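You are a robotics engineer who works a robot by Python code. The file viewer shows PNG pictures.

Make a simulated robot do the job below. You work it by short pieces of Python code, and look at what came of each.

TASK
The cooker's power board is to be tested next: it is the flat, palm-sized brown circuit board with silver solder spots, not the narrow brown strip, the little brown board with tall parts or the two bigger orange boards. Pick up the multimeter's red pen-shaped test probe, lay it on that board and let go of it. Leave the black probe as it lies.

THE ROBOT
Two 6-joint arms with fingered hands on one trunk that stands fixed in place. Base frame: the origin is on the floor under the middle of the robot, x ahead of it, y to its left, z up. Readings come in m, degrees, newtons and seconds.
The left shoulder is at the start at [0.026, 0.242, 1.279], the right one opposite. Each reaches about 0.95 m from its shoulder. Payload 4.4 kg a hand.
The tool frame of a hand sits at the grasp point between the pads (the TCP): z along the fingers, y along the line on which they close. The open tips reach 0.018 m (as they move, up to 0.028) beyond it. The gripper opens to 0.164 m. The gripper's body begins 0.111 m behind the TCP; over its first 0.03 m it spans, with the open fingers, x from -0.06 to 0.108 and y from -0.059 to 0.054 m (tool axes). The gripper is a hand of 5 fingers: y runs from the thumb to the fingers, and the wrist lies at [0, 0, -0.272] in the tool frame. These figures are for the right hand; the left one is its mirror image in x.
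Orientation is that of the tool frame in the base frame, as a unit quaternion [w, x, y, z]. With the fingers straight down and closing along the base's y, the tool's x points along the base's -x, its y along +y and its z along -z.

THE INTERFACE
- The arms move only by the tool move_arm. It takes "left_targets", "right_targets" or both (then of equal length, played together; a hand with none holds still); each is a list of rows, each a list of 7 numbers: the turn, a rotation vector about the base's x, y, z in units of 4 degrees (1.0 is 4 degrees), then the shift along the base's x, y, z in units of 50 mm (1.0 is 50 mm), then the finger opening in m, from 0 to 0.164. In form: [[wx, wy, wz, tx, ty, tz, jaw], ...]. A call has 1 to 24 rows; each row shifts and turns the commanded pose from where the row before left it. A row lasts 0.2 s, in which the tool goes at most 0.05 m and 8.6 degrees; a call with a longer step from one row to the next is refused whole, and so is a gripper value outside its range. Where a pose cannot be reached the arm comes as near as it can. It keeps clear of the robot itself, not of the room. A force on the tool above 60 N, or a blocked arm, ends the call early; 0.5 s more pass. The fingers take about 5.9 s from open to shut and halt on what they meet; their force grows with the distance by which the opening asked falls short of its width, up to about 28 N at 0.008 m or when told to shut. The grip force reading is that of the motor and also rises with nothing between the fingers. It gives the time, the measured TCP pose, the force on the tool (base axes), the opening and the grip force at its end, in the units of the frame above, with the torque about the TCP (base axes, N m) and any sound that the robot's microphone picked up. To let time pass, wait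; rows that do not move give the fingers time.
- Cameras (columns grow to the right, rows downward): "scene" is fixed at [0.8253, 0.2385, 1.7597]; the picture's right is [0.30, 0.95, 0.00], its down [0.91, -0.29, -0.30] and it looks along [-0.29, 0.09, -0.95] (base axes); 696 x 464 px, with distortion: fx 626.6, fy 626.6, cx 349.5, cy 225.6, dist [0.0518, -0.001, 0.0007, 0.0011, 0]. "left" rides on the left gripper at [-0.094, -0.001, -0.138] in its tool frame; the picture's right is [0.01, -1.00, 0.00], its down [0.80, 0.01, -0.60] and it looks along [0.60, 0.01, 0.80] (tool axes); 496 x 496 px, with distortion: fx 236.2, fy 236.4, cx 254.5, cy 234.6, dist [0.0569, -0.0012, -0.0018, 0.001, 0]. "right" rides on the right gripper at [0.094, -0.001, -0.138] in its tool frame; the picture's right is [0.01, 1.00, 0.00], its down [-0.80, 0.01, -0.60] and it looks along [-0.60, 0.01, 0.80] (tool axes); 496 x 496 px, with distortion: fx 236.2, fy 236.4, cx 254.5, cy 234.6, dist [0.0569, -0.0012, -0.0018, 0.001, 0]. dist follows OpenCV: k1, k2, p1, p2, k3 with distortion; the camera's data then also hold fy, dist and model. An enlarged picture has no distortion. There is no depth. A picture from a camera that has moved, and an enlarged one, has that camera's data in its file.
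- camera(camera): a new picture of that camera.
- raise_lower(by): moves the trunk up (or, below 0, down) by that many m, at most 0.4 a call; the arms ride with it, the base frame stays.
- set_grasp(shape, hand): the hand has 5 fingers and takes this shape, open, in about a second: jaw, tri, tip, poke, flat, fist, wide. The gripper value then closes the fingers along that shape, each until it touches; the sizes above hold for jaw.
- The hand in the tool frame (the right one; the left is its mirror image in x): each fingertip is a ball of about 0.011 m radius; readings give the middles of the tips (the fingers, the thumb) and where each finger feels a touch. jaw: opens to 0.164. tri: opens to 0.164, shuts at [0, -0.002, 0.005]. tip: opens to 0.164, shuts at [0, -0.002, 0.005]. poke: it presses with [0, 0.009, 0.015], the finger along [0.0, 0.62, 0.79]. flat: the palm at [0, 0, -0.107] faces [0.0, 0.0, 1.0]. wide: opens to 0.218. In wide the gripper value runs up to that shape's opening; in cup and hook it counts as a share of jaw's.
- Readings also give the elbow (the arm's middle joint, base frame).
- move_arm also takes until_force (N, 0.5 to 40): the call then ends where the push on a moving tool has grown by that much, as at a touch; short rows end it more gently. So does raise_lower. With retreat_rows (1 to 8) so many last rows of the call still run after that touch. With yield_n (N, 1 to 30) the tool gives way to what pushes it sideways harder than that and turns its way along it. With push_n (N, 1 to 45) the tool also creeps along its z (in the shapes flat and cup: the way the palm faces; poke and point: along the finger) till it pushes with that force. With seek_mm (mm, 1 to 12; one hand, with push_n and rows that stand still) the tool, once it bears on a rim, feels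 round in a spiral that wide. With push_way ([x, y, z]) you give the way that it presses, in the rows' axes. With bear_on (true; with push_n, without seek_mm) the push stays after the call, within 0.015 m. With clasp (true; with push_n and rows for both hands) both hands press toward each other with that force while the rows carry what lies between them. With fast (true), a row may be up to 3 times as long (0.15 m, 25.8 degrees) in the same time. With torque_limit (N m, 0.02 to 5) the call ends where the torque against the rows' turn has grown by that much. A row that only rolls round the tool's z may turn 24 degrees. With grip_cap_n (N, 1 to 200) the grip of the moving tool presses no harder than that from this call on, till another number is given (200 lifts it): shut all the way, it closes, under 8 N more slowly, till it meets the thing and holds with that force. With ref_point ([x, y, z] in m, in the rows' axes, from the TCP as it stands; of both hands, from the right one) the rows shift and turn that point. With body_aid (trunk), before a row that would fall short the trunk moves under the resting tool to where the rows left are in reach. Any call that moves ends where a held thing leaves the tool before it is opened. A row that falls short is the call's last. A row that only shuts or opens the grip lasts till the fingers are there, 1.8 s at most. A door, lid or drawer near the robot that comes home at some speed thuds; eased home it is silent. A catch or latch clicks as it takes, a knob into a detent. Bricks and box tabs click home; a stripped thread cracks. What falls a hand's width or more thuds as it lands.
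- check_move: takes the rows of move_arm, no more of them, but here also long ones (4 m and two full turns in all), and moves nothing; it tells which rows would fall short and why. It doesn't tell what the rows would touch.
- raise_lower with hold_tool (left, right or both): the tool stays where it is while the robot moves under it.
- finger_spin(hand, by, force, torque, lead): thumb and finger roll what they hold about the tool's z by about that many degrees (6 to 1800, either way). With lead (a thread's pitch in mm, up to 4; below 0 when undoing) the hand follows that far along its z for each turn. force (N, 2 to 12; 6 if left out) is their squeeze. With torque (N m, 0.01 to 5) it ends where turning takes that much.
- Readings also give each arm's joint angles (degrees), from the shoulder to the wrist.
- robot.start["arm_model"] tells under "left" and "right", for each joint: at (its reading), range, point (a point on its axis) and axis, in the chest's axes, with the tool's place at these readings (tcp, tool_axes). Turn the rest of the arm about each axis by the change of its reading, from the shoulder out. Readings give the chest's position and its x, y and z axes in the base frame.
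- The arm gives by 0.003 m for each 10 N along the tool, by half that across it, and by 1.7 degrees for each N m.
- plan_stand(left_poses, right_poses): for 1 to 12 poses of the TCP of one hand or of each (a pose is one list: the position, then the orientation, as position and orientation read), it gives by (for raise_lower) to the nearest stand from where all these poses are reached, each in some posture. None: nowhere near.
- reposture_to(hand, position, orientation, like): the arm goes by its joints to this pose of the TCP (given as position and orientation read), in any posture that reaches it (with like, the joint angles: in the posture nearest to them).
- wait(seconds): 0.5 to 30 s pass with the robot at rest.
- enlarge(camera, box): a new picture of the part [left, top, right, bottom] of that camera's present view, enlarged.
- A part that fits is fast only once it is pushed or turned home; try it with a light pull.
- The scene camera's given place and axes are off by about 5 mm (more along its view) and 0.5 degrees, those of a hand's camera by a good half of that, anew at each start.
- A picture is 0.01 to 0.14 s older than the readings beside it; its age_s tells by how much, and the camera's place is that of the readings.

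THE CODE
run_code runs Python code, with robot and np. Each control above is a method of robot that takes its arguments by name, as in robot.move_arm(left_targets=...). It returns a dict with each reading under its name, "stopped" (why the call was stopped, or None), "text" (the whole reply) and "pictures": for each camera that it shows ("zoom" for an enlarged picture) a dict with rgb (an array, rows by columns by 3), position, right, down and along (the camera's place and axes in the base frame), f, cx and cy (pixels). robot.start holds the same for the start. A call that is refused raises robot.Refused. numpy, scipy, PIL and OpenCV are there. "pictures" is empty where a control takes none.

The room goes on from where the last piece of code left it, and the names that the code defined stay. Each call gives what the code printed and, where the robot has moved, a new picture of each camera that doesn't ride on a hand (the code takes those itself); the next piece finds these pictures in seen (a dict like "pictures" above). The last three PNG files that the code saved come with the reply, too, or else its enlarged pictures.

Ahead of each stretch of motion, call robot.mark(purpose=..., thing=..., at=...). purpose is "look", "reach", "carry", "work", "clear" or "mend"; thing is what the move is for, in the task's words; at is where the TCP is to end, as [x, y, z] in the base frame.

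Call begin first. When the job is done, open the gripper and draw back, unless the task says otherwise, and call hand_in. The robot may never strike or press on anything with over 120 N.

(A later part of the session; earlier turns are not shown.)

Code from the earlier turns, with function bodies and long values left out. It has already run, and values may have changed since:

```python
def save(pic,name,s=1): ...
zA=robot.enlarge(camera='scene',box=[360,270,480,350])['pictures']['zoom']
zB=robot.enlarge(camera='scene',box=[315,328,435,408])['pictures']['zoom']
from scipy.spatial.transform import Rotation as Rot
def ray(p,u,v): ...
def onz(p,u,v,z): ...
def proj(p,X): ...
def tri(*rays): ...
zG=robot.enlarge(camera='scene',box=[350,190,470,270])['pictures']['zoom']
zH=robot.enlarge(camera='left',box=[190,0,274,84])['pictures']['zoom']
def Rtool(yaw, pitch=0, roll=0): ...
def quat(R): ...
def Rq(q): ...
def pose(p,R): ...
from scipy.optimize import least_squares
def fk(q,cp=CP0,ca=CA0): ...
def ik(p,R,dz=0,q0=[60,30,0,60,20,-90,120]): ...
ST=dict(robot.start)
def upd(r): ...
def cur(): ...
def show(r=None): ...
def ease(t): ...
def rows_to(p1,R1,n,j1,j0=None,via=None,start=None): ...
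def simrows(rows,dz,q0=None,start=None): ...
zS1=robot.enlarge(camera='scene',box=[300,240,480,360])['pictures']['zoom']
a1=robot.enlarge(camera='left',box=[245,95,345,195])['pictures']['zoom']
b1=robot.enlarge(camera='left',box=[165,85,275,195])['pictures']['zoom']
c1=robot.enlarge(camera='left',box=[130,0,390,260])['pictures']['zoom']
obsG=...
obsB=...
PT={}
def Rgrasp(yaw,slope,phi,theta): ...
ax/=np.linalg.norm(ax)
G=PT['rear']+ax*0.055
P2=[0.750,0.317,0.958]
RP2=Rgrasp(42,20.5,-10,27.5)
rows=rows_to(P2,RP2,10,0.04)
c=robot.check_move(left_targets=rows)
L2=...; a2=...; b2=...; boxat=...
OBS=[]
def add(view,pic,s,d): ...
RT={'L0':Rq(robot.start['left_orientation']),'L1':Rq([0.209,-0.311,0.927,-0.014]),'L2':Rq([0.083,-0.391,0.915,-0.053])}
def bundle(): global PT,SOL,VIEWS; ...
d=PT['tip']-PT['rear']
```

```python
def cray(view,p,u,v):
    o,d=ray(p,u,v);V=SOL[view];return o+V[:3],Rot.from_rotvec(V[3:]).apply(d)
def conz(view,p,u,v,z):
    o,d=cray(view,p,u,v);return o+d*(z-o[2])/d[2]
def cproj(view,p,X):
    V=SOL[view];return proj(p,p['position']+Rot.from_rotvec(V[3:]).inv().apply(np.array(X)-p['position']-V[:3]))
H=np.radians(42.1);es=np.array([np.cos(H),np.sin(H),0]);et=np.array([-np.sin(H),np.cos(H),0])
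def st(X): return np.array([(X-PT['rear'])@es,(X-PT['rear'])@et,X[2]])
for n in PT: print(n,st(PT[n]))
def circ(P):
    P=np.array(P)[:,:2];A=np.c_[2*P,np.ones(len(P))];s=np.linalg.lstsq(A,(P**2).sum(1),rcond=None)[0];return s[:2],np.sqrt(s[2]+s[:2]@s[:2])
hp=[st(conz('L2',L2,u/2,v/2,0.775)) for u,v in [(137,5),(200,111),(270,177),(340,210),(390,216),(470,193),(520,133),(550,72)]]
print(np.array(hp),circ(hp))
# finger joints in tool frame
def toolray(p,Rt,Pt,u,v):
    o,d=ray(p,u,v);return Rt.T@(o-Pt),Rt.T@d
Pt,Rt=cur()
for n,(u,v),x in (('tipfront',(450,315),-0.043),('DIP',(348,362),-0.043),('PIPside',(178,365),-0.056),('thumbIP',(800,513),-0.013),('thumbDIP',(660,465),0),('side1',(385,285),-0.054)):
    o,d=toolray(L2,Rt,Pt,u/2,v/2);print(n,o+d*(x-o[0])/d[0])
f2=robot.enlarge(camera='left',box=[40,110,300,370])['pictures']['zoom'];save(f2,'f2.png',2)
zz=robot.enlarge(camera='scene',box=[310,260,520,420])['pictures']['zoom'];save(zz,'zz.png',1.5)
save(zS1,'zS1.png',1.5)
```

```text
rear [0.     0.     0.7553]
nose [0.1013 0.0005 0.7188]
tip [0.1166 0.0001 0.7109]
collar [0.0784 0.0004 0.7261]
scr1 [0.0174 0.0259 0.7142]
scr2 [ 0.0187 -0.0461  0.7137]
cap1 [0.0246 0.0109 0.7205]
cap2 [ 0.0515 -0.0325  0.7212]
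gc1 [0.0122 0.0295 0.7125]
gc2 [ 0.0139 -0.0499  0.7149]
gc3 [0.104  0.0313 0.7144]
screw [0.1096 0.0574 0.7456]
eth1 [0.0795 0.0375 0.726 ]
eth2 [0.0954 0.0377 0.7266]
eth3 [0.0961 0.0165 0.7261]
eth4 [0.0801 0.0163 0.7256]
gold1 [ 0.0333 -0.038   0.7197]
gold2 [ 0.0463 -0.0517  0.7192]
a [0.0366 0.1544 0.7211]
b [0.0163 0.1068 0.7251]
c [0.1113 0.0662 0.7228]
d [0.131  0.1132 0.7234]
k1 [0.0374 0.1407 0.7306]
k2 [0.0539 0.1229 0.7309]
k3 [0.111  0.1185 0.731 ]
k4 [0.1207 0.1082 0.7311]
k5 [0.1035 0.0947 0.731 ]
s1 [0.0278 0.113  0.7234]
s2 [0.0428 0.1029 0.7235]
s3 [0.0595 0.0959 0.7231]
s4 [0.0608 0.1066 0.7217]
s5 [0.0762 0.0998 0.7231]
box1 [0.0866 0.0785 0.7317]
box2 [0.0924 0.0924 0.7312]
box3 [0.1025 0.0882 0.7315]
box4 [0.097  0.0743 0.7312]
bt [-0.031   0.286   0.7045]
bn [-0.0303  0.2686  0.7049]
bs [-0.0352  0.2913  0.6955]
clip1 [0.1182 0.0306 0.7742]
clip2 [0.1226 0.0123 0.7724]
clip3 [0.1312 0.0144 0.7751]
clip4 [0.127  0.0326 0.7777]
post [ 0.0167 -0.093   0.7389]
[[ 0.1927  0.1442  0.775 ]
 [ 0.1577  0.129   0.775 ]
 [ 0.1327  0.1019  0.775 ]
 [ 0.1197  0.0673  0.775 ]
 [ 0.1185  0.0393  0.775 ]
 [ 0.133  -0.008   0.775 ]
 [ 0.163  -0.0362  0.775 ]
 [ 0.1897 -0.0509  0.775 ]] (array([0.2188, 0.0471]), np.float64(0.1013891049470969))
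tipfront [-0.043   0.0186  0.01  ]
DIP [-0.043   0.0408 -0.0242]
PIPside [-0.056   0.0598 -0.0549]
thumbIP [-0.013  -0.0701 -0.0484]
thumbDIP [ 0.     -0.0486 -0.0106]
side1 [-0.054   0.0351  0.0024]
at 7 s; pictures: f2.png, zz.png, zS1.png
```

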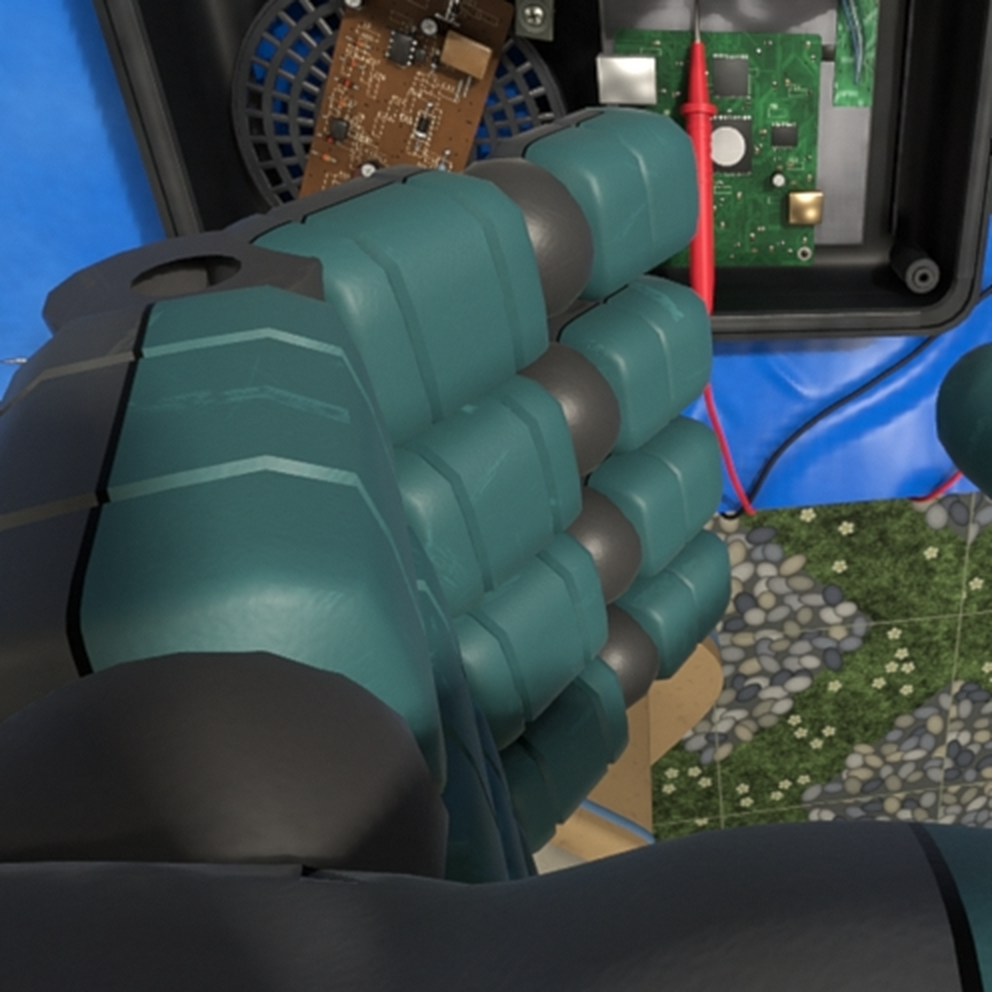

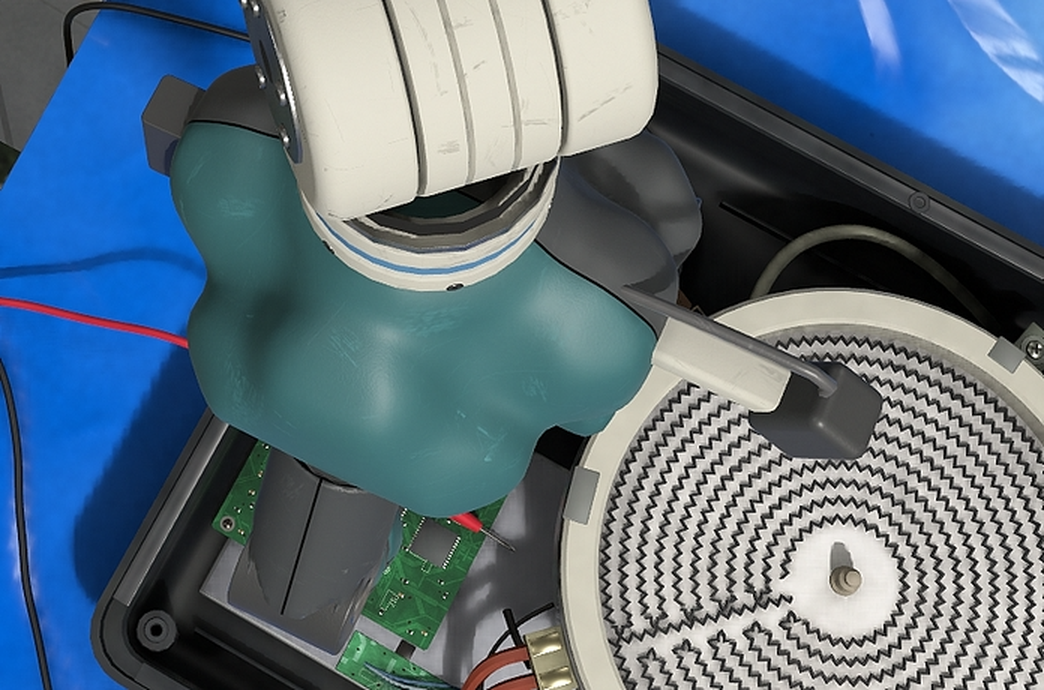

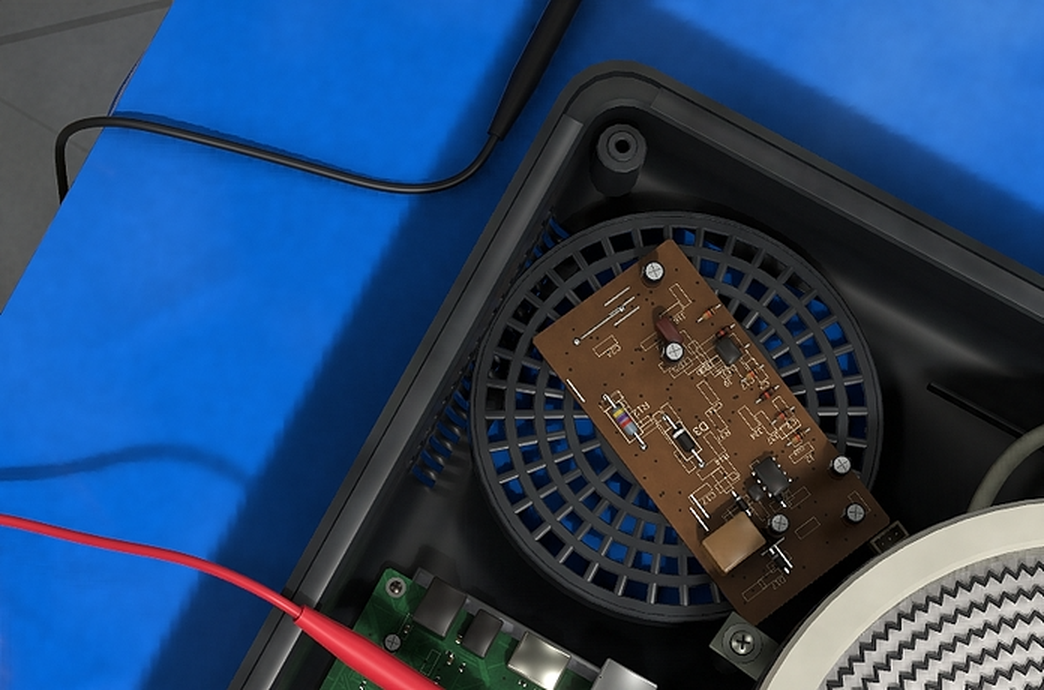

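```python
T=lambda *a: tri(*[cray(v,p,(u+.5)/s-.5,(w+.5)/s-.5) for v,p,s,u,w in a])
for n,a in dict(rin=[('S',zB,1.5,78,622),('L2',a2,2,968,808)],rout=[('S',zB,1.5,50,607),('L2',a2,2,968,838)],
  lhole=[('L1',c1,2,45,162),('S',zz,1.5,920,200),('L2',L2,2,73,25)],rhole=[('L1',c1,2,866,93),('L2',L2,2,628,89)],
  lpost=[('S',zS1,1.5,621,146),('L1',b1,2,184,887)]).items():
    X,e=T(*a);print(n,st(X),np.array(e)*1000)
for u,v in [(581,122),(563,113),(330,575),(545,112),(285,590),(650,108),(1040,308)]:
    print((u,v),st(conz('S',zS1,u/1.5,v/1.5,0.752)))
for u,v in [(0,880),(500,803),(990,728),(0,950),(990,787)]:
    print('a1',(u,v),st(conz('L1',a1,u/2,v/2,0.752)))
for u,v in [(520,808),(900,806),(520,865)]:
    print('a2',(u,v),st(conz('L2',a2,u/2,v/2,0.752)))
# probe widths
for n,(p,q),z in (('collar',((439,358),(517,358)),0.726),('body',((461,700),(511,700)),0.745),('grip',((452,390),(506,390)),0.728)):
    print(n,np.linalg.norm(conz('L2',a2,p[0]/2,p[1]/2,z)-conz('L2',a2,q[0]/2,q[1]/2,z)))
print('mid',np.linalg.norm(conz('L1',a1,418/2,520/2,0.736)-conz('L1',a1,478/2,511/2,0.736)))
# heater lower edge
for z in (0.74,0.745,0.75,0.755): print(st(conz('L1',b1,800/2,100/2,z)))
```

```text
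rin [ 0.0039 -0.0911  0.748 ] [0.0412 0.0412]
rout [-0.0017 -0.0914  0.7492] [0.0499 0.0499]
lhole [0.1859 0.1856 0.7485] [0.3    1.1519 0.883 ]
rhole [ 0.1904 -0.1053  0.7482] [0.2588 0.2588]
lpost [0.012  0.167  0.7388] [0.6255 0.6255]
(581, 122) [-0.0013  0.1637  0.752 ]
(563, 113) [-0.0071  0.1634  0.752 ]
(330, 575) [0.0017 0.0144 0.752 ]
(545, 112) [-0.0117  0.161   0.752 ]
(285, 590) [-0.007   0.0045  0.752 ]
(650, 108) [0.014  0.1775 0.752 ]
(1040, 308) [0.1379 0.1819 0.752 ]
a1 (0, 880) [0.0014 0.0792 0.752 ]
a1 (500, 803) [0.0026 0.0002 0.752 ]
a1 (990, 728) [ 0.0038 -0.0811  0.752 ]
a1 (0, 950) [-0.009   0.0806  0.752 ]
a1 (990, 787) [-0.0053 -0.0808  0.752 ]
a2 (520, 808) [ 0.0056 -0.0055  0.752 ]
a2 (900, 806) [ 0.0057 -0.0767  0.752 ]
a2 (520, 865) [-0.0055 -0.0055  0.752 ]
collar 0.013551705866063215
body 0.008959561919197136
grip 0.009402035181561984
mid 0.009803221989772735
[0.1209 0.0484 0.74  ]
[0.1196 0.0493 0.745 ]
[0.1182 0.0502 0.75  ]
[0.1169 0.0512 0.755 ]
at 7 s; pictures: none, as the robot has not moved
```

```python
def hand_spheres(w):
    S=[];yt=w/2+0.011
    for i,x in enumerate((-0.043,-0.014,0.014,0.043)):
        ch=[((x,yt,0.0067),0.0113),((x,yt*0.88+0.017,-0.016),0.012),((x,0.060+(w-0.04)*0.33,-0.052),0.0135),((x,0.04,-0.12),0.016)]
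        for (p,r),(q,r2) in zip(ch,ch[1:]):
            for t in np.linspace(0,1,6)[:-1]: S.append([*(np.array(p)*(1-t)+np.array(q)*t),r*(1-t)+r2*t,i])
    ch=[((0,-yt-0.0035,0.004),0.0113),((0,-yt*0.88-0.022,-0.016),0.012),((0,-0.070-(w-0.04)*0.33,-0.049),0.014),((0,-0.04,-0.12),0.017)]
    for (p,r),(q,r2) in zip(ch,ch[1:]):
        for t in np.linspace(0,1,6)[:-1]: S.append([*(np.array(p)*(1-t)+np.array(q)*t),r*(1-t)+r2*t,4])
    return np.array(S)
def dbox(P,lo_,hi_):
    c=(np.array(lo_)+hi_)/2;h=(np.array(hi_)-lo_)/2;q=np.abs(P-c)-h
    return np.linalg.norm(np.maximum(q,0),axis=1)+np.minimum(q.max(1),0)
def dcyl(P,c,r,z0,z1):
    q=np.c_[np.linalg.norm(P[:,:2]-c,axis=1)-r,np.abs(P[:,2]-(z0+z1)/2)-(z1-z0)/2]
    return np.linalg.norm(np.maximum(q,0),axis=1)+np.minimum(q.max(1),0)
print('hdmi',[st(conz('L1',a1,u/2,v/2,0.720)) for u,v in [(198,396),(272,386),(280,483),(210,493)]])
print('parts',{n:st(conz('L1',b1,u/2,v/2,0.727)) for n,(u,v) in dict(dip=(465,330),tr=(503,335),D3=(508,500),R12=(548,602),blk=(338,527),film=(380,632),g1=(115,500),g2=(818,550),g3=(480,895)).items()})
print('term',[st(conz('L2',a2,u/2,v/2,0.76)) for u,v in [(620,80),(690,25),(790,98)]])
OB=dict(green=lambda P:dbox(P,[0.012,-0.05,0.70],[0.105,0.031,0.7145]),
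 chip=lambda P:dbox(P,[0.05,-0.021,0.70],[0.074,0.002,0.717]),
 eth=lambda P:dbox(P,[0.0795,0.0163,0.70],[0.096,0.0377,0.7262]),
 hdmi=lambda P:dbox(P,[0.054,0.0235,0.70],[0.070,0.035,0.720]),
 gold=lambda P:dbox(P,[0.033,-0.052,0.70],[0.0465,-0.038,0.7197]),
 cap1=lambda P:dcyl(P,[0.0246,0.0109],0.0026,0.7,0.7208),cap2=lambda P:dcyl(P,[0.0515,-0.0325],0.0026,0.7,0.7212),
 rim=lambda P:dbox(P+np.outer(P[:,1],[0.018,0,0]),[-0.008,-0.11,0.69],[0.0028,0.19,0.749]),
 lrim=lambda P:dbox(P,[-0.008,0.178,0.69],[0.35,0.19,0.749]),
 heater=lambda P:dcyl(P,[0.2188,0.0471],0.1014,0.745,0.775),
 term=lambda P:dbox(P,[0.124,-0.07,0.745],[0.16,-0.02,0.77]),
 post=lambda P:dbox(P,[0.101,0.051,0.70],[0.12,0.064,0.7456]))
ub=np.array([np.cos(np.radians(-23.3)),np.sin(np.radians(-23.3))]);vb=np.array([-ub[1],ub[0]]);cb=np.mean([st(PT[n])[:2] for n in 'abcd'],0)
def bf(P): return np.c_[(P[:,:2]-cb)@ub,(P[:,:2]-cb)@vb,P[:,2]]
OB['brown']=lambda P:dbox(bf(P),[-0.0515,-0.0257,0.70],[0.0515,0.0257,0.723])
OB['grille']=lambda P:dcyl(P,[0.063,0.113],0.058,0.7,0.721)
bx=bf(np.array([st(PT['box%d'%i]) for i in (1,2,3,4)]))
OB['box']=lambda P:dbox(bf(P),[*bx.min(0)[:2],0.7],[*bx.max(0)[:2],0.7314])
for k in ('k1','k2','k3','k4','k5'): OB[k]=(lambda c:(lambda P:dcyl(P,c,0.003,0.7,0.731)))(st(PT[k])[:2])
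def clear(p_st,R_st,w,n=4):
    S=hand_spheres(w);P=S[:,:3]@R_st.T+p_st;out=[]
    for k,f in OB.items():
        d=f(P)-S[:,3];i=d.argmin();out.append((round(float(d[i])*1000,1),k,int(S[i,4])))
    return sorted(out)[:n]
FL=np.diag([-1.,-1,1]);GP=np.array([0,-0.0018,0.0053])
def axis_pt(s): return np.array([s,0,0.754-0.357*s])
for flip in (0,1):
  for phi,th in ((0,26),(-5,24),(-10,21),(-15,18),(-20,15)):
    R=Rgrasp(0,19.7,phi,th)@(FL if flip else np.eye(3))
    p=axis_pt(0.0615)-R@GP
    print(flip,phi,th,'open',clear(p,R,0.022,3),'shut',clear(p,R,0.007,2))
```

```text
hdmi [array([0.0702, 0.034 , 0.72  ]), array([0.0704, 0.0219, 0.72  ]), array([0.0558, 0.0222, 0.72  ]), array([0.0555, 0.0338, 0.72  ])]
parts {'dip': array([0.095 , 0.1063, 0.727 ]), 'tr': array([0.0937, 0.1002, 0.727 ]), 'D3': array([0.0681, 0.1035, 0.727 ]), 'R12': array([0.0512, 0.0993, 0.727 ]), 'blk': array([0.067 , 0.1322, 0.727 ]), 'film': array([0.0497, 0.1283, 0.727 ]), 'g1': array([0.0751, 0.1673, 0.727 ]), 'g2': array([0.0543, 0.0517, 0.727 ]), 'g3': array([0.0042, 0.1188, 0.727 ])}
term [array([ 0.1236, -0.0191,  0.76  ]), array([ 0.1314, -0.0295,  0.76  ]), array([ 0.1225, -0.0454,  0.76  ])]
0 0 26 open [(-4.1, 'eth', 1), (-0.2, 'hdmi', 2), (0.1, 'green', 3)] shut [(-4.1, 'eth', 1), (-4.0, 'cap1', 3)]
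0 -5 24 open [(-5.5, 'eth', 1), (-0.9, 'hdmi', 2), (-0.3, 'green', 3)] shut [(-5.2, 'eth', 1), (-4.2, 'cap1', 3)]
0 -10 21 open [(-5.9, 'eth', 1), (-4.4, 'post', 0), (-3.2, 'hdmi', 1)] shut [(-5.9, 'eth', 1), (-3.3, 'cap1', 3)]
0 -15 18 open [(-10.1, 'post', 0), (-5.8, 'hdmi', 1), (-5.3, 'eth', 0)] shut [(-5.8, 'eth', 1), (-5.0, 'post', 0)]
0 -20 15 open [(-12.4, 'post', 0), (-8.2, 'hdmi', 1), (-6.9, 'green', 0)] shut [(-9.3, 'post', 0), (-5.3, 'eth', 0)]
1 0 26 open [(-0.8, 'cap2', 1), (0.1, 'green', 0), (0.9, 'rim', 0)] shut [(0.1, 'green', 0), (1.0, 'chip', 1)]
1 -5 24 open [(0.1, 'hdmi', 4), (0.8, 'cap2', 1), (3.1, 'rim', 0)] shut [(2.7, 'hdmi', 4), (2.8, 'chip', 1)]
1 -10 21 open [(-1.8, 'hdmi', 4), (3.0, 'cap2', 1), (3.7, 'green', 4)] shut [(1.7, 'hdmi', 4), (4.8, 'rim', 0)]
1 -15 18 open [(-3.8, 'hdmi', 4), (1.7, 'green', 4), (3.2, 'term', 3)] shut [(0.7, 'hdmi', 4), (3.6, 'green', 4)]
1 -20 15 open [(-5.6, 'hdmi', 4), (-0.2, 'green', 4), (1.0, 'term', 3)] shut [(-0.2, 'hdmi', 4), (1.2, 'term', 3)]
at 7 s; pictures: none, as the robot has not moved
```

```python
bias=cur()[0]-fk(ST['left_joint angles'])[0];print(bias)
RZ=Rot.from_euler('z',H).as_matrix()
def W(p): return np.array([PT['rear'][0],PT['rear'][1],0])+RZ@np.array(p)
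for dz in (-0.17,-0.19,-0.25):
  for phi,th in ((-5,25),(-8,22.5),(-8,25),(-10,23),(-12,22)):
    R=Rgrasp(0,19.7,phi,th)@FL;p=axis_pt(0.0615)-R@GP+[0,0,0.0015]
    q,e=ik(W(p)-bias,RZ@R,dz,[60,23,0,40,22,-90,-40]);print(dz,phi,th,q.round(0),round(e,1),clear(p,R,0.02,3))
for hd in (-23,-10,0,10,20,30):
  best=None
  for s in np.arange(0.06,0.09,0.002):
    for roll in (-8,-15):
      R=Rtool(hd,5,roll)@FL
      t=0.110 if hd<=0 else 0.114
      p=np.array([s,t,0.743])-R@GP
      c=clear(p,R,0.022,20);m=min(x[0] for x in c if x[1] in('heater','rim','post'))
      if m>3: best=(round(s,3),roll,c[:4])
  print(hd,best)
```

```text
[ 0.0095  0.0009 -0.0067]
-0.17 -5 25 [ 67.  21.   0.  27.  19. -87. -48.] 0.0 [(1.7, 'hdmi', 4), (2.3, 'cap2', 1), (2.9, 'rim', 0)]
-0.17 -8 22.5 [ 68.  23.   0.  25.  23. -86. -49.] 0.0 [(0.6, 'hdmi', 4), (3.7, 'cap2', 1), (4.4, 'rim', 0)]
-0.17 -8 25 [ 63.  22.   0.  34.  22. -89. -47.] 0.0 [(0.6, 'hdmi', 4), (3.1, 'cap2', 1), (3.6, 'rim', 0)]
-0.17 -10 23 [ 64.  23.   0.  32.  25. -88. -47.] 0.0 [(-0.1, 'hdmi', 4), (4.2, 'cap2', 1), (4.6, 'rim', 0)]
-0.17 -12 22 [ 63.  24.   0.  33.  27. -88. -47.] 0.0 [(-0.9, 'hdmi', 4), (4.6, 'green', 4), (5.0, 'cap2', 1)]
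-0.19 -5 25 [ 67.  22.   0.  30.  19. -90. -48.] 0.0 [(1.7, 'hdmi', 4), (2.3, 'cap2', 1), (2.9, 'rim', 0)]
-0.19 -8 22.5 [ 67.  23.   0.  28.  24. -89. -48.] 0.0 [(0.6, 'hdmi', 4), (3.7, 'cap2', 1), (4.4, 'rim', 0)]
-0.19 -8 25 [ 64.  23.   0.  36.  22. -91. -46.] 0.0 [(0.6, 'hdmi', 4), (3.1, 'cap2', 1), (3.6, 'rim', 0)]
-0.19 -10 23 [ 64.  24.   0.  34.  25. -91. -47.] 0.0 [(-0.1, 'hdmi', 4), (4.2, 'cap2', 1), (4.6, 'rim', 0)]
-0.19 -12 22 [ 63.  25.   0.  35.  28. -90. -46.] 0.0 [(-0.9, 'hdmi', 4), (4.6, 'green', 4), (5.0, 'cap2', 1)]
-0.25 -5 25 [ 70.  24.   0.  35.  20. -98. -47.] 0.0 [(1.7, 'hdmi', 4), (2.3, 'cap2', 1), (2.9, 'rim', 0)]
-0.25 -8 22.5 [ 70.  25.   0.  33.  24. -97. -47.] 0.0 [(0.6, 'hdmi', 4), (3.7, 'cap2', 1), (4.4, 'rim', 0)]
-0.25 -8 25 [ 67.  25.   0.  40.  23. -98. -45.] 0.0 [(0.6, 'hdmi', 4), (3.1, 'cap2', 1), (3.6, 'rim', 0)]
-0.25 -10 23 [ 67.  26.   0.  38.  26. -98. -45.] 0.0 [(-0.1, 'hdmi', 4), (4.2, 'cap2', 1), (4.6, 'rim', 0)]
-0.25 -12 22 [ 66.  27.   0.  39.  29. -97. -45.] 0.0 [(-0.9, 'hdmi', 4), (4.6, 'green', 4), (5.0, 'cap2', 1)]
-23 None
-10 (np.float64(0.068), -15, [(3.8, 'brown', 4), (5.0, 'heater', 3), (5.4, 'post', 3), (5.8, 'grille', 4)])
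0 (np.float64(0.066), -15, [(3.7, 'heater', 3), (3.7, 'k2', 4), (3.8, 'brown', 4), (5.8, 'grille', 4)])
10 (np.float64(0.064), -15, [(3.0, 'k2', 4), (3.8, 'brown', 4), (4.5, 'lrim', 4), (4.6, 'heater', 3)])
20 (np.float64(0.064), -15, [(1.2, 'k2', 4), (3.8, 'brown', 4), (4.7, 'heater', 3), (5.8, 'grille', 4)])
30 (np.float64(0.068), -15, [(-0.0, 'k2', 4), (3.6, 'heater', 3), (3.8, 'brown', 4), (5.8, 'grille', 4)])
at 7 s; pictures: none, as the robot has not moved
```

```python
RGs=Rgrasp(0,19.7,-7,24)@FL;pgs=axis_pt(0.0615)-RGs@GP+[0,0,0.0015]
RG=RZ@RGs;PG=W(pgs);print(PG,clear(pgs,RGs,0.02))
p0,R0_=cur()
P3=np.array([PG[0],PG[1],0.958])
rv=Rot.from_matrix(RG@R0_.T).as_rotvec(degrees=True);ang=np.linalg.norm(rv)
if rv[2]>0: rv=-rv/ang*(360-ang)
print(rv,np.linalg.norm(rv))
wgt=np.ones(24);wgt[[0,-1]]=0.35;wgt[[1,-2]]=0.75;wgt/=wgt.sum()
rows=[[float(x) for x in np.r_[rv*w/4,(P3-p0)*w/0.05,0.04-(0.04-0.024)*min(1,(i+1)/5)]] for i,w in enumerate(wgt)]
print(np.linalg.norm(rv)*wgt.max(),simrows(rows,0)[[5,12,18,23]])
c=robot.check_move(left_targets=rows);print(c['text'])
if c['text'].startswith('every'):
    robot.mark(purpose='reach',thing='red test probe',at=[float(x) for x in PG])
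    r=upd(robot.move_arm(left_targets=rows));show(r)
    L3=robot.camera(camera='left')['pictures']['left'];save(L3,'L3.png',2);RT['L3']=cur()[1]
    a3=robot.enlarge(camera='left',box=boxat(L3,W([0.055,0,0.725]),60))['pictures']['zoom']
    b3=robot.enlarge(camera='left',box=boxat(L3,W([0.07,0.11,0.723]),65))['pictures']['zoom']
    save(a3,'a3.png',2);save(b3,'b3.png',2)
    print(L3['position'],quat(RG))
```

```text
[0.7482 0.3217 0.739 ] [(1.0, 'hdmi', 4), (3.0, 'cap2', 1), (3.6, 'rim', 0), (5.7, 'chip', 1)]
[  29.5405   -5.7853 -179.0026] 181.51592108627707
8.176392841724194 [[ 66.2456  23.7419   0.      34.646   23.6018 -90.8069  92.8832   0.    ]
 [ 69.0149  23.9574   0.      28.6923  23.9244 -89.6538  34.0606   0.    ]
 [ 71.4512  23.6493   0.      23.8065  22.6442 -88.5005 -15.7974   0.    ]
 [ 71.5101  23.3281   0.      23.8782  21.4901 -88.7045 -48.9618   0.    ]]
every row is in reach
left fingertips at the last pose, as now bent (base frame): [[0.738, 0.268, 0.95], [0.759, 0.288, 0.952], [0.778, 0.308, 0.954], [0.799, 0.329, 0.956], [0.722, 0.345, 0.949]]
stopped None
time 13.6
left_position [0.7463, 0.3196, 0.9574]
left_orientation [0.04, 0.923, 0.38, 0.05]
left_wrist_force [-0.1, -0.8, -0.9]
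left_ft_torque [-0.05, -0.01, 0.01]
left_grip_width 0.0238
left_grasp_force 0.0
left_fingertips [[-0.043, 0.022, 0.0063], [-0.0142, 0.023, 0.0051], [0.0137, 0.0225, 0.0066], [0.0427, 0.0238, 0.006], [-0.0011, -0.0262, 0.0033]]
left_joint angles [66.4, 23.7, 0.0, 35.6, 22.5, -94.9, -46.4]
chest position [0.0142, 0.0008, 1.2776]
[0.6595 0.2604 1.0862] [0.039431755266155624, 0.922709885421382, 0.37946488051864924, 0.055299262881680716]
at 14 s; pictures: scene, L3.png, a3.png, b3.png
```

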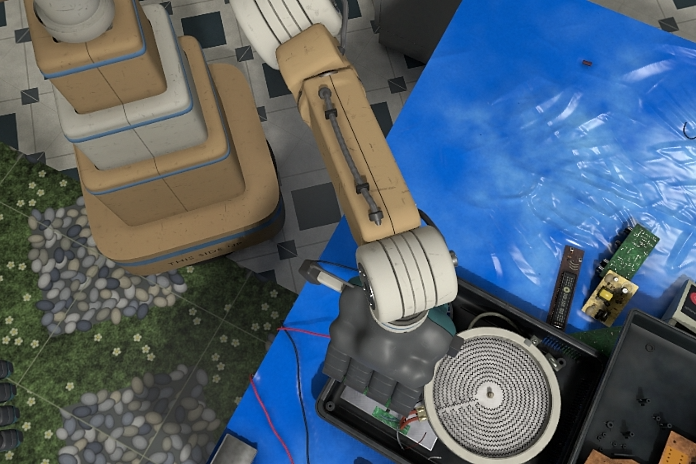

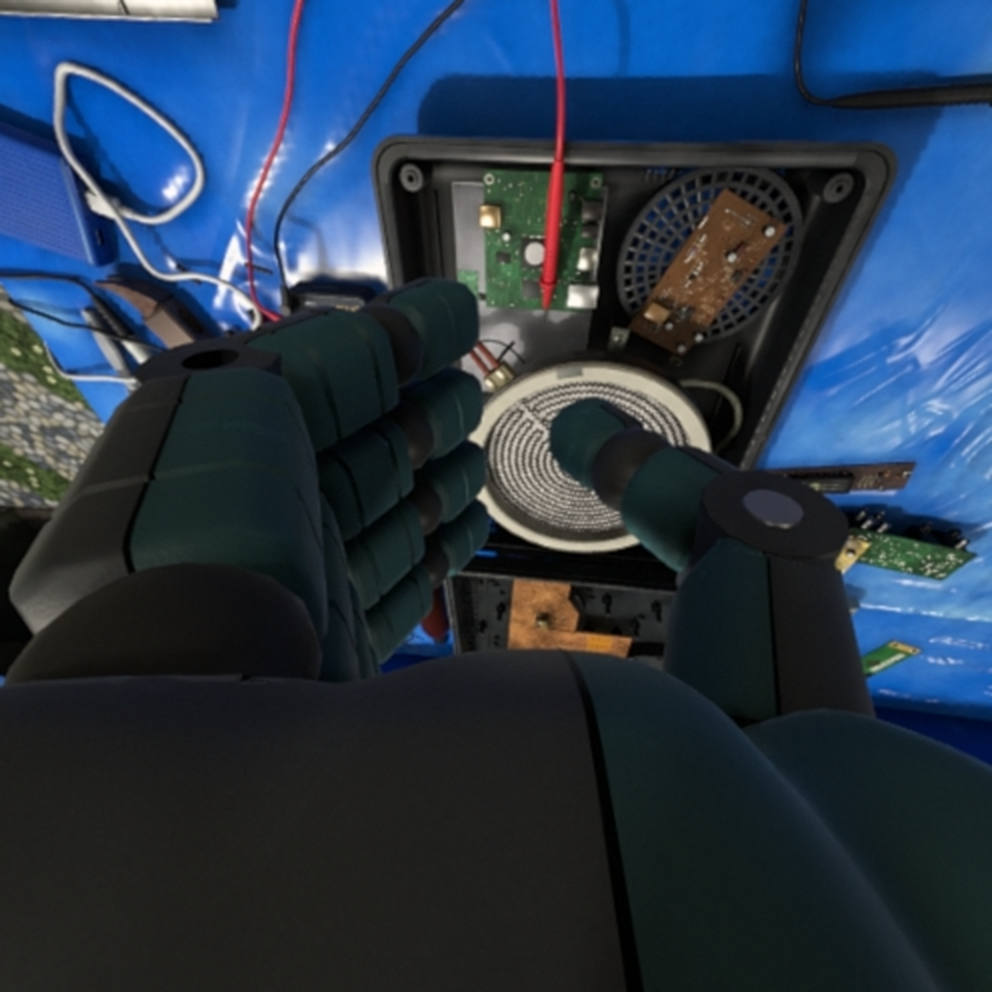

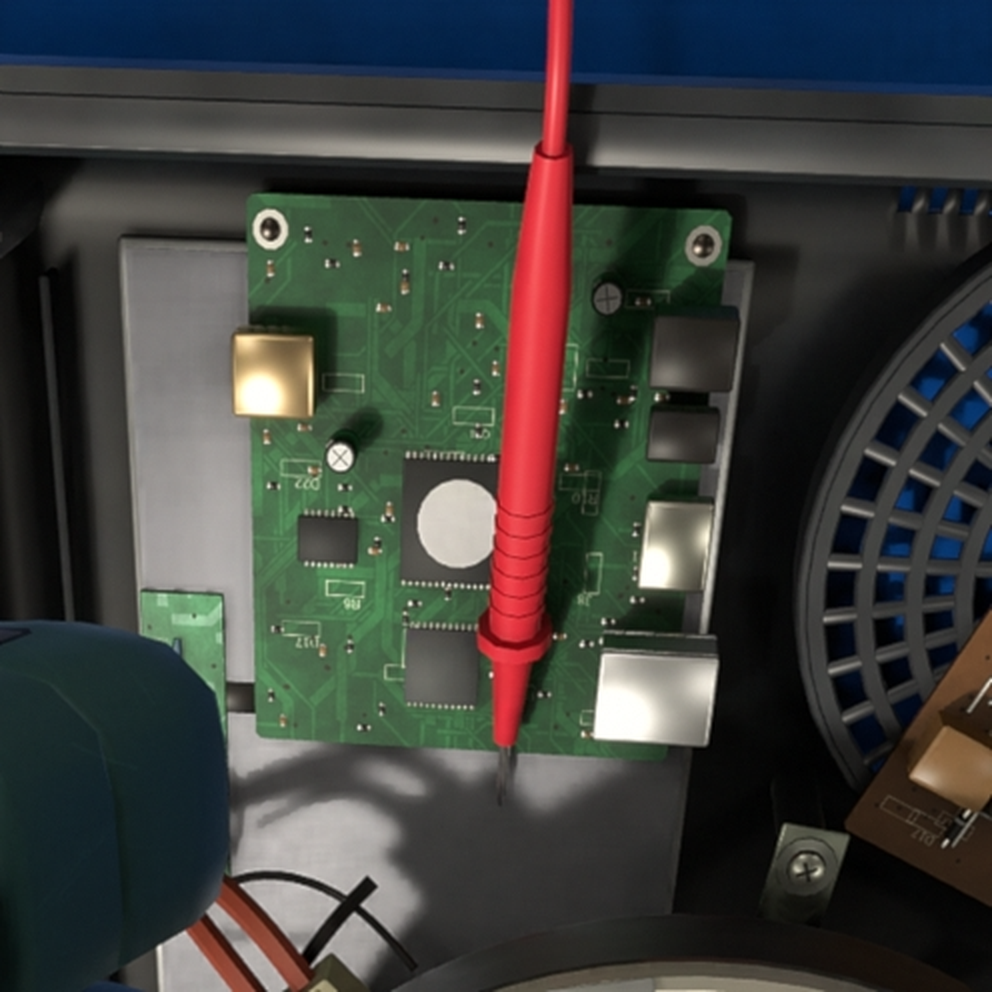

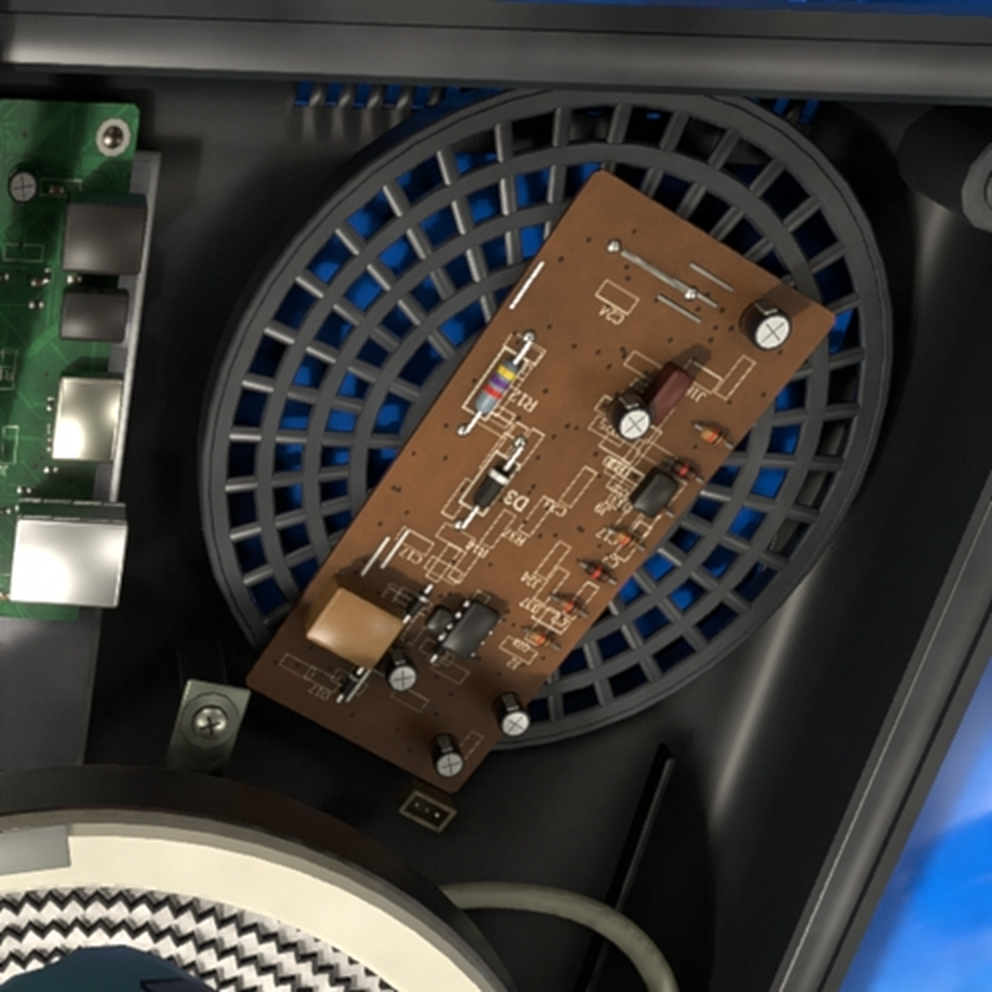

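```python
add('L3',a3,2,dict(rear=(554,150),nose=(504,744),tip=(500,805),collar=(514,639),scr1=(703,244),scr2=(268,228),cap1=(606,298),cap2=(340,457),gc1=(731,210),gc2=(246,192),
 screw=(807,869),eth1=(719,653),eth2=(709,746),eth3=(593,740),eth4=(601,647),gold1=(314,334),gold2=(233,415)))
add('L3',b3,2,dict(a=(836,314),b=(599,167),c=(245,682),d=(451,795),k1=(771,331),k2=(633,424),k3=(514,722),k4=(448,762),k5=(402,677),s1=(613,246),s2=(529,337),s3=(463,430),s4=(520,442),s5=(460,524),
 box1=(337,586),box2=(405,622),box3=(372,668),box4=(305,633)))
PTold=dict(PT)
bundle()
d=PT['tip']-PT['rear'];print(np.linalg.norm(d),np.degrees(np.arctan2(d[1],d[0])),np.degrees(np.arcsin(d[2]/np.linalg.norm(d))))
```

```text
rear [0.7011 0.2842 0.7563] [0.7 0.5 2.9] [1.3 0.7 1.2]
nose [0.7762 0.3521 0.7198] [0.8 0.5 3.1] [0.3 0.5 0.2 0.8]
tip [0.7878 0.3621 0.7124] [0.9 0.6 3.1] [0.6 1.2 0.3 0.8]
collar [0.7593 0.3369 0.7278] [0.8 0.5 3. ] [1.3 0.4 0.5 0.8]
scr1 [0.6971 0.3147 0.7147] [0.7 0.5 3.2] [0.6 0.5 0.4]
scr2 [0.7462 0.2623 0.7149] [0.8 0.6 3.1] [0.7 0.2 0.9 1.1]
cap1 [0.7125 0.3085 0.7214] [0.7 0.5 3.1] [0.5 0.4 0.7]
cap2 [0.7614 0.2944 0.7225] [0.8 0.5 3.1] [0.4 0.1 0.4 0.2]
gc1 [0.6908 0.3141 0.7138] [0.7 0.5 3.2] [0.6 0.4 0.6]
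gc2 [0.7451 0.2561 0.7157] [0.8 0.6 3.1] [1.5 0.7 1.1 0.4]
gc3 [0.7576 0.3768 0.7153] [0.8 0.6 3.2] [1.3 0.1 1.1]
screw [0.7442 0.4    0.7462] [0.7 0.6 2.9] [1.  0.7 0.2 0.3]
eth1 [0.7352 0.3649 0.726 ] [0.7 0.5 3. ] [1.9 0.8 0.6 0.8]
eth2 [0.7469 0.3758 0.728 ] [0.7 0.6 3. ] [0.8 0.1 0.7 1.1]
eth3 [0.7616 0.3606 0.7274] [0.8 0.5 3. ] [0.2 0.8 0.7 0.5]
eth4 [0.7498 0.3496 0.7257] [0.7 0.5 3. ] [2.3 0.7 0.9 0.8]
gold1 [0.7514 0.2781 0.7206] [0.8 0.6 3.1] [0.8 0.4 0.5 1. ]
gold2 [0.7703 0.2767 0.7208] [0.8 0.6 3.1] [1.3 0.8 1.3 0.4]
a [0.6253 0.423  0.7216] [0.8 0.8 3.2] [0.3 0.3 0.1]
b [0.6419 0.3741 0.7236] [0.8 0.6 3.1] [1.3 0.5 0.5]
c [0.7396 0.4075 0.7227] [0.7 0.7 3.1] [2.7 1.5 1.3 0.8]
d [0.723  0.4554 0.7243] [0.7 0.9 3.1] [0.5 0.8 0.8 1.4]
k1 [0.6351 0.4134 0.7318] [0.8 0.8 3.1] [1.2 0.8 0.2]
k2 [0.6592 0.4113 0.7317] [0.7 0.7 3. ] [1.1 0.2 0.4 0.4]
k3 [0.7045 0.4461 0.7317] [0.7 0.8 3. ] [0.4 0.4 0.2 0.2]
k4 [0.7186 0.4451 0.7314] [0.7 0.8 3. ] [0.5 0.6 0.4 0.5]
k5 [0.7149 0.4235 0.7319] [0.7 0.7 3. ] [0.5 0.6 0.2 0.2]
s1 [0.6465 0.3864 0.7233] [0.7 0.6 3.1] [0.5 0.3 0.2]
s2 [0.6644 0.389  0.7242] [0.7 0.6 3.1] [0.2 0.1 0.1]
s3 [0.6814 0.3949 0.7236] [0.7 0.6 3. ] [0.3 0.1 0.2 0.1]
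s4 [0.6752 0.4037 0.7235] [0.7 0.7 3.1] [0.7 0.5 0.5]
s5 [0.6912 0.409  0.7238] [0.7 0.7 3. ] [0.2 0.2 0.2 0.2]
box1 [0.7132 0.4001 0.7321] [0.7 0.6 3. ] [1.3 0.3 0.5 1. ]
box2 [0.7082 0.4144 0.7321] [0.7 0.7 3. ] [1.3 1.3 0.2 0.3]
box3 [0.7183 0.418  0.7319] [0.7 0.7 3. ] [0.9 0.5 0.3 1. ]
box4 [0.7236 0.404  0.7309] [0.7 0.7 3. ] [0.9 1.6 0.5 0.9]
bt [0.4883 0.4746 0.7077] [0.9 0.9 5.8] [0.1 0.1]
bn [0.5004 0.4623 0.7081] [0.8 0.8 5.5] [0.5 0.4]
bs [0.4817 0.4757 0.6988] [1.  0.9 6. ] [0.3 0.2]
clip1 [0.7684 0.3859 0.775 ] [0.8 0.6 2.8] [0.6 0.8 0.6]
clip2 [0.7839 0.3752 0.7733] [0.8 0.6 2.8] [0.2 1.2 1.1]
clip3 [0.7889 0.3826 0.7761] [0.8 0.6 2.8] [0.3 0.3 0.6]
clip4 [0.7736 0.3932 0.7786] [0.8 0.6 2.8] [0.6 1.4 2. ]
post [0.7759 0.2263 0.7402] [0.8 0.8 3. ] [1.  1.1 1.4]
{'L0': array([-0.001 ,  0.0051,  0.0021, -0.0042, -0.0014,  0.0028]), 'L1': array([-0.0043,  0.0025,  0.0004, -0.0049, -0.0043, -0.0001]), 'L2': array([-0.0046,  0.003 ,  0.0011, -0.0025, -0.004 ,  0.0028]), 'L3': array([ 0.0038, -0.0027,  0.0029,  0.0027,  0.0048,  0.003 ]), 'S': array([-0.0059,  0.0095,  0.004 , -0.0024,  0.0043,  0.0032]), 'mount': array([ 0.0011,  0.0048, -0.002 ,  0.0049, -0.0012, -0.0027])}
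0.12454779866862044 41.94077709219443 -20.674690179684845
at 14 s; pictures: none, as the robot has not moved
```

```python
r=upd(robot.raise_lower(by=-0.17));show(r);print(r['right_position'])
L4=robot.camera(camera='left')['pictures']['left'];save(L4,'L4.png',2);RT['L4']=cur()[1]
a4=robot.enlarge(camera='left',box=boxat(L4,W([0.045,0,0.73]),90))['pictures']['zoom']
b4=robot.enlarge(camera='left',box=boxat(L4,W([0.065,0.11,0.723]),95))['pictures']['zoom']
save(a4,'a4.png',2);save(b4,'b4.png',2)
```

```text
stopped None
time 16.2
left_position [0.7446, 0.3204, 0.7886]
left_orientation [0.041, 0.922, 0.381, 0.052]
left_wrist_force [-0.2, -0.7, 0.3]
left_ft_torque [0.01, -0.02, -0.02]
left_grip_width 0.0238
left_grasp_force 0.0
left_fingertips [[-0.043, 0.022, 0.0063], [-0.0142, 0.023, 0.0051], [0.0137, 0.0225, 0.0066], [0.0427, 0.0238, 0.006], [-0.0011, -0.0262, 0.0033]]
left_joint angles [64.9, 25.4, 0.0, 46.3, 24.2, -100.0, -44.0]
chest position [0.0303, 0.0001, 1.1072]
[0.6573, -0.2418, 0.759]
at 16 s; pictures: scene, L4.png, a4.png, b4.png
```

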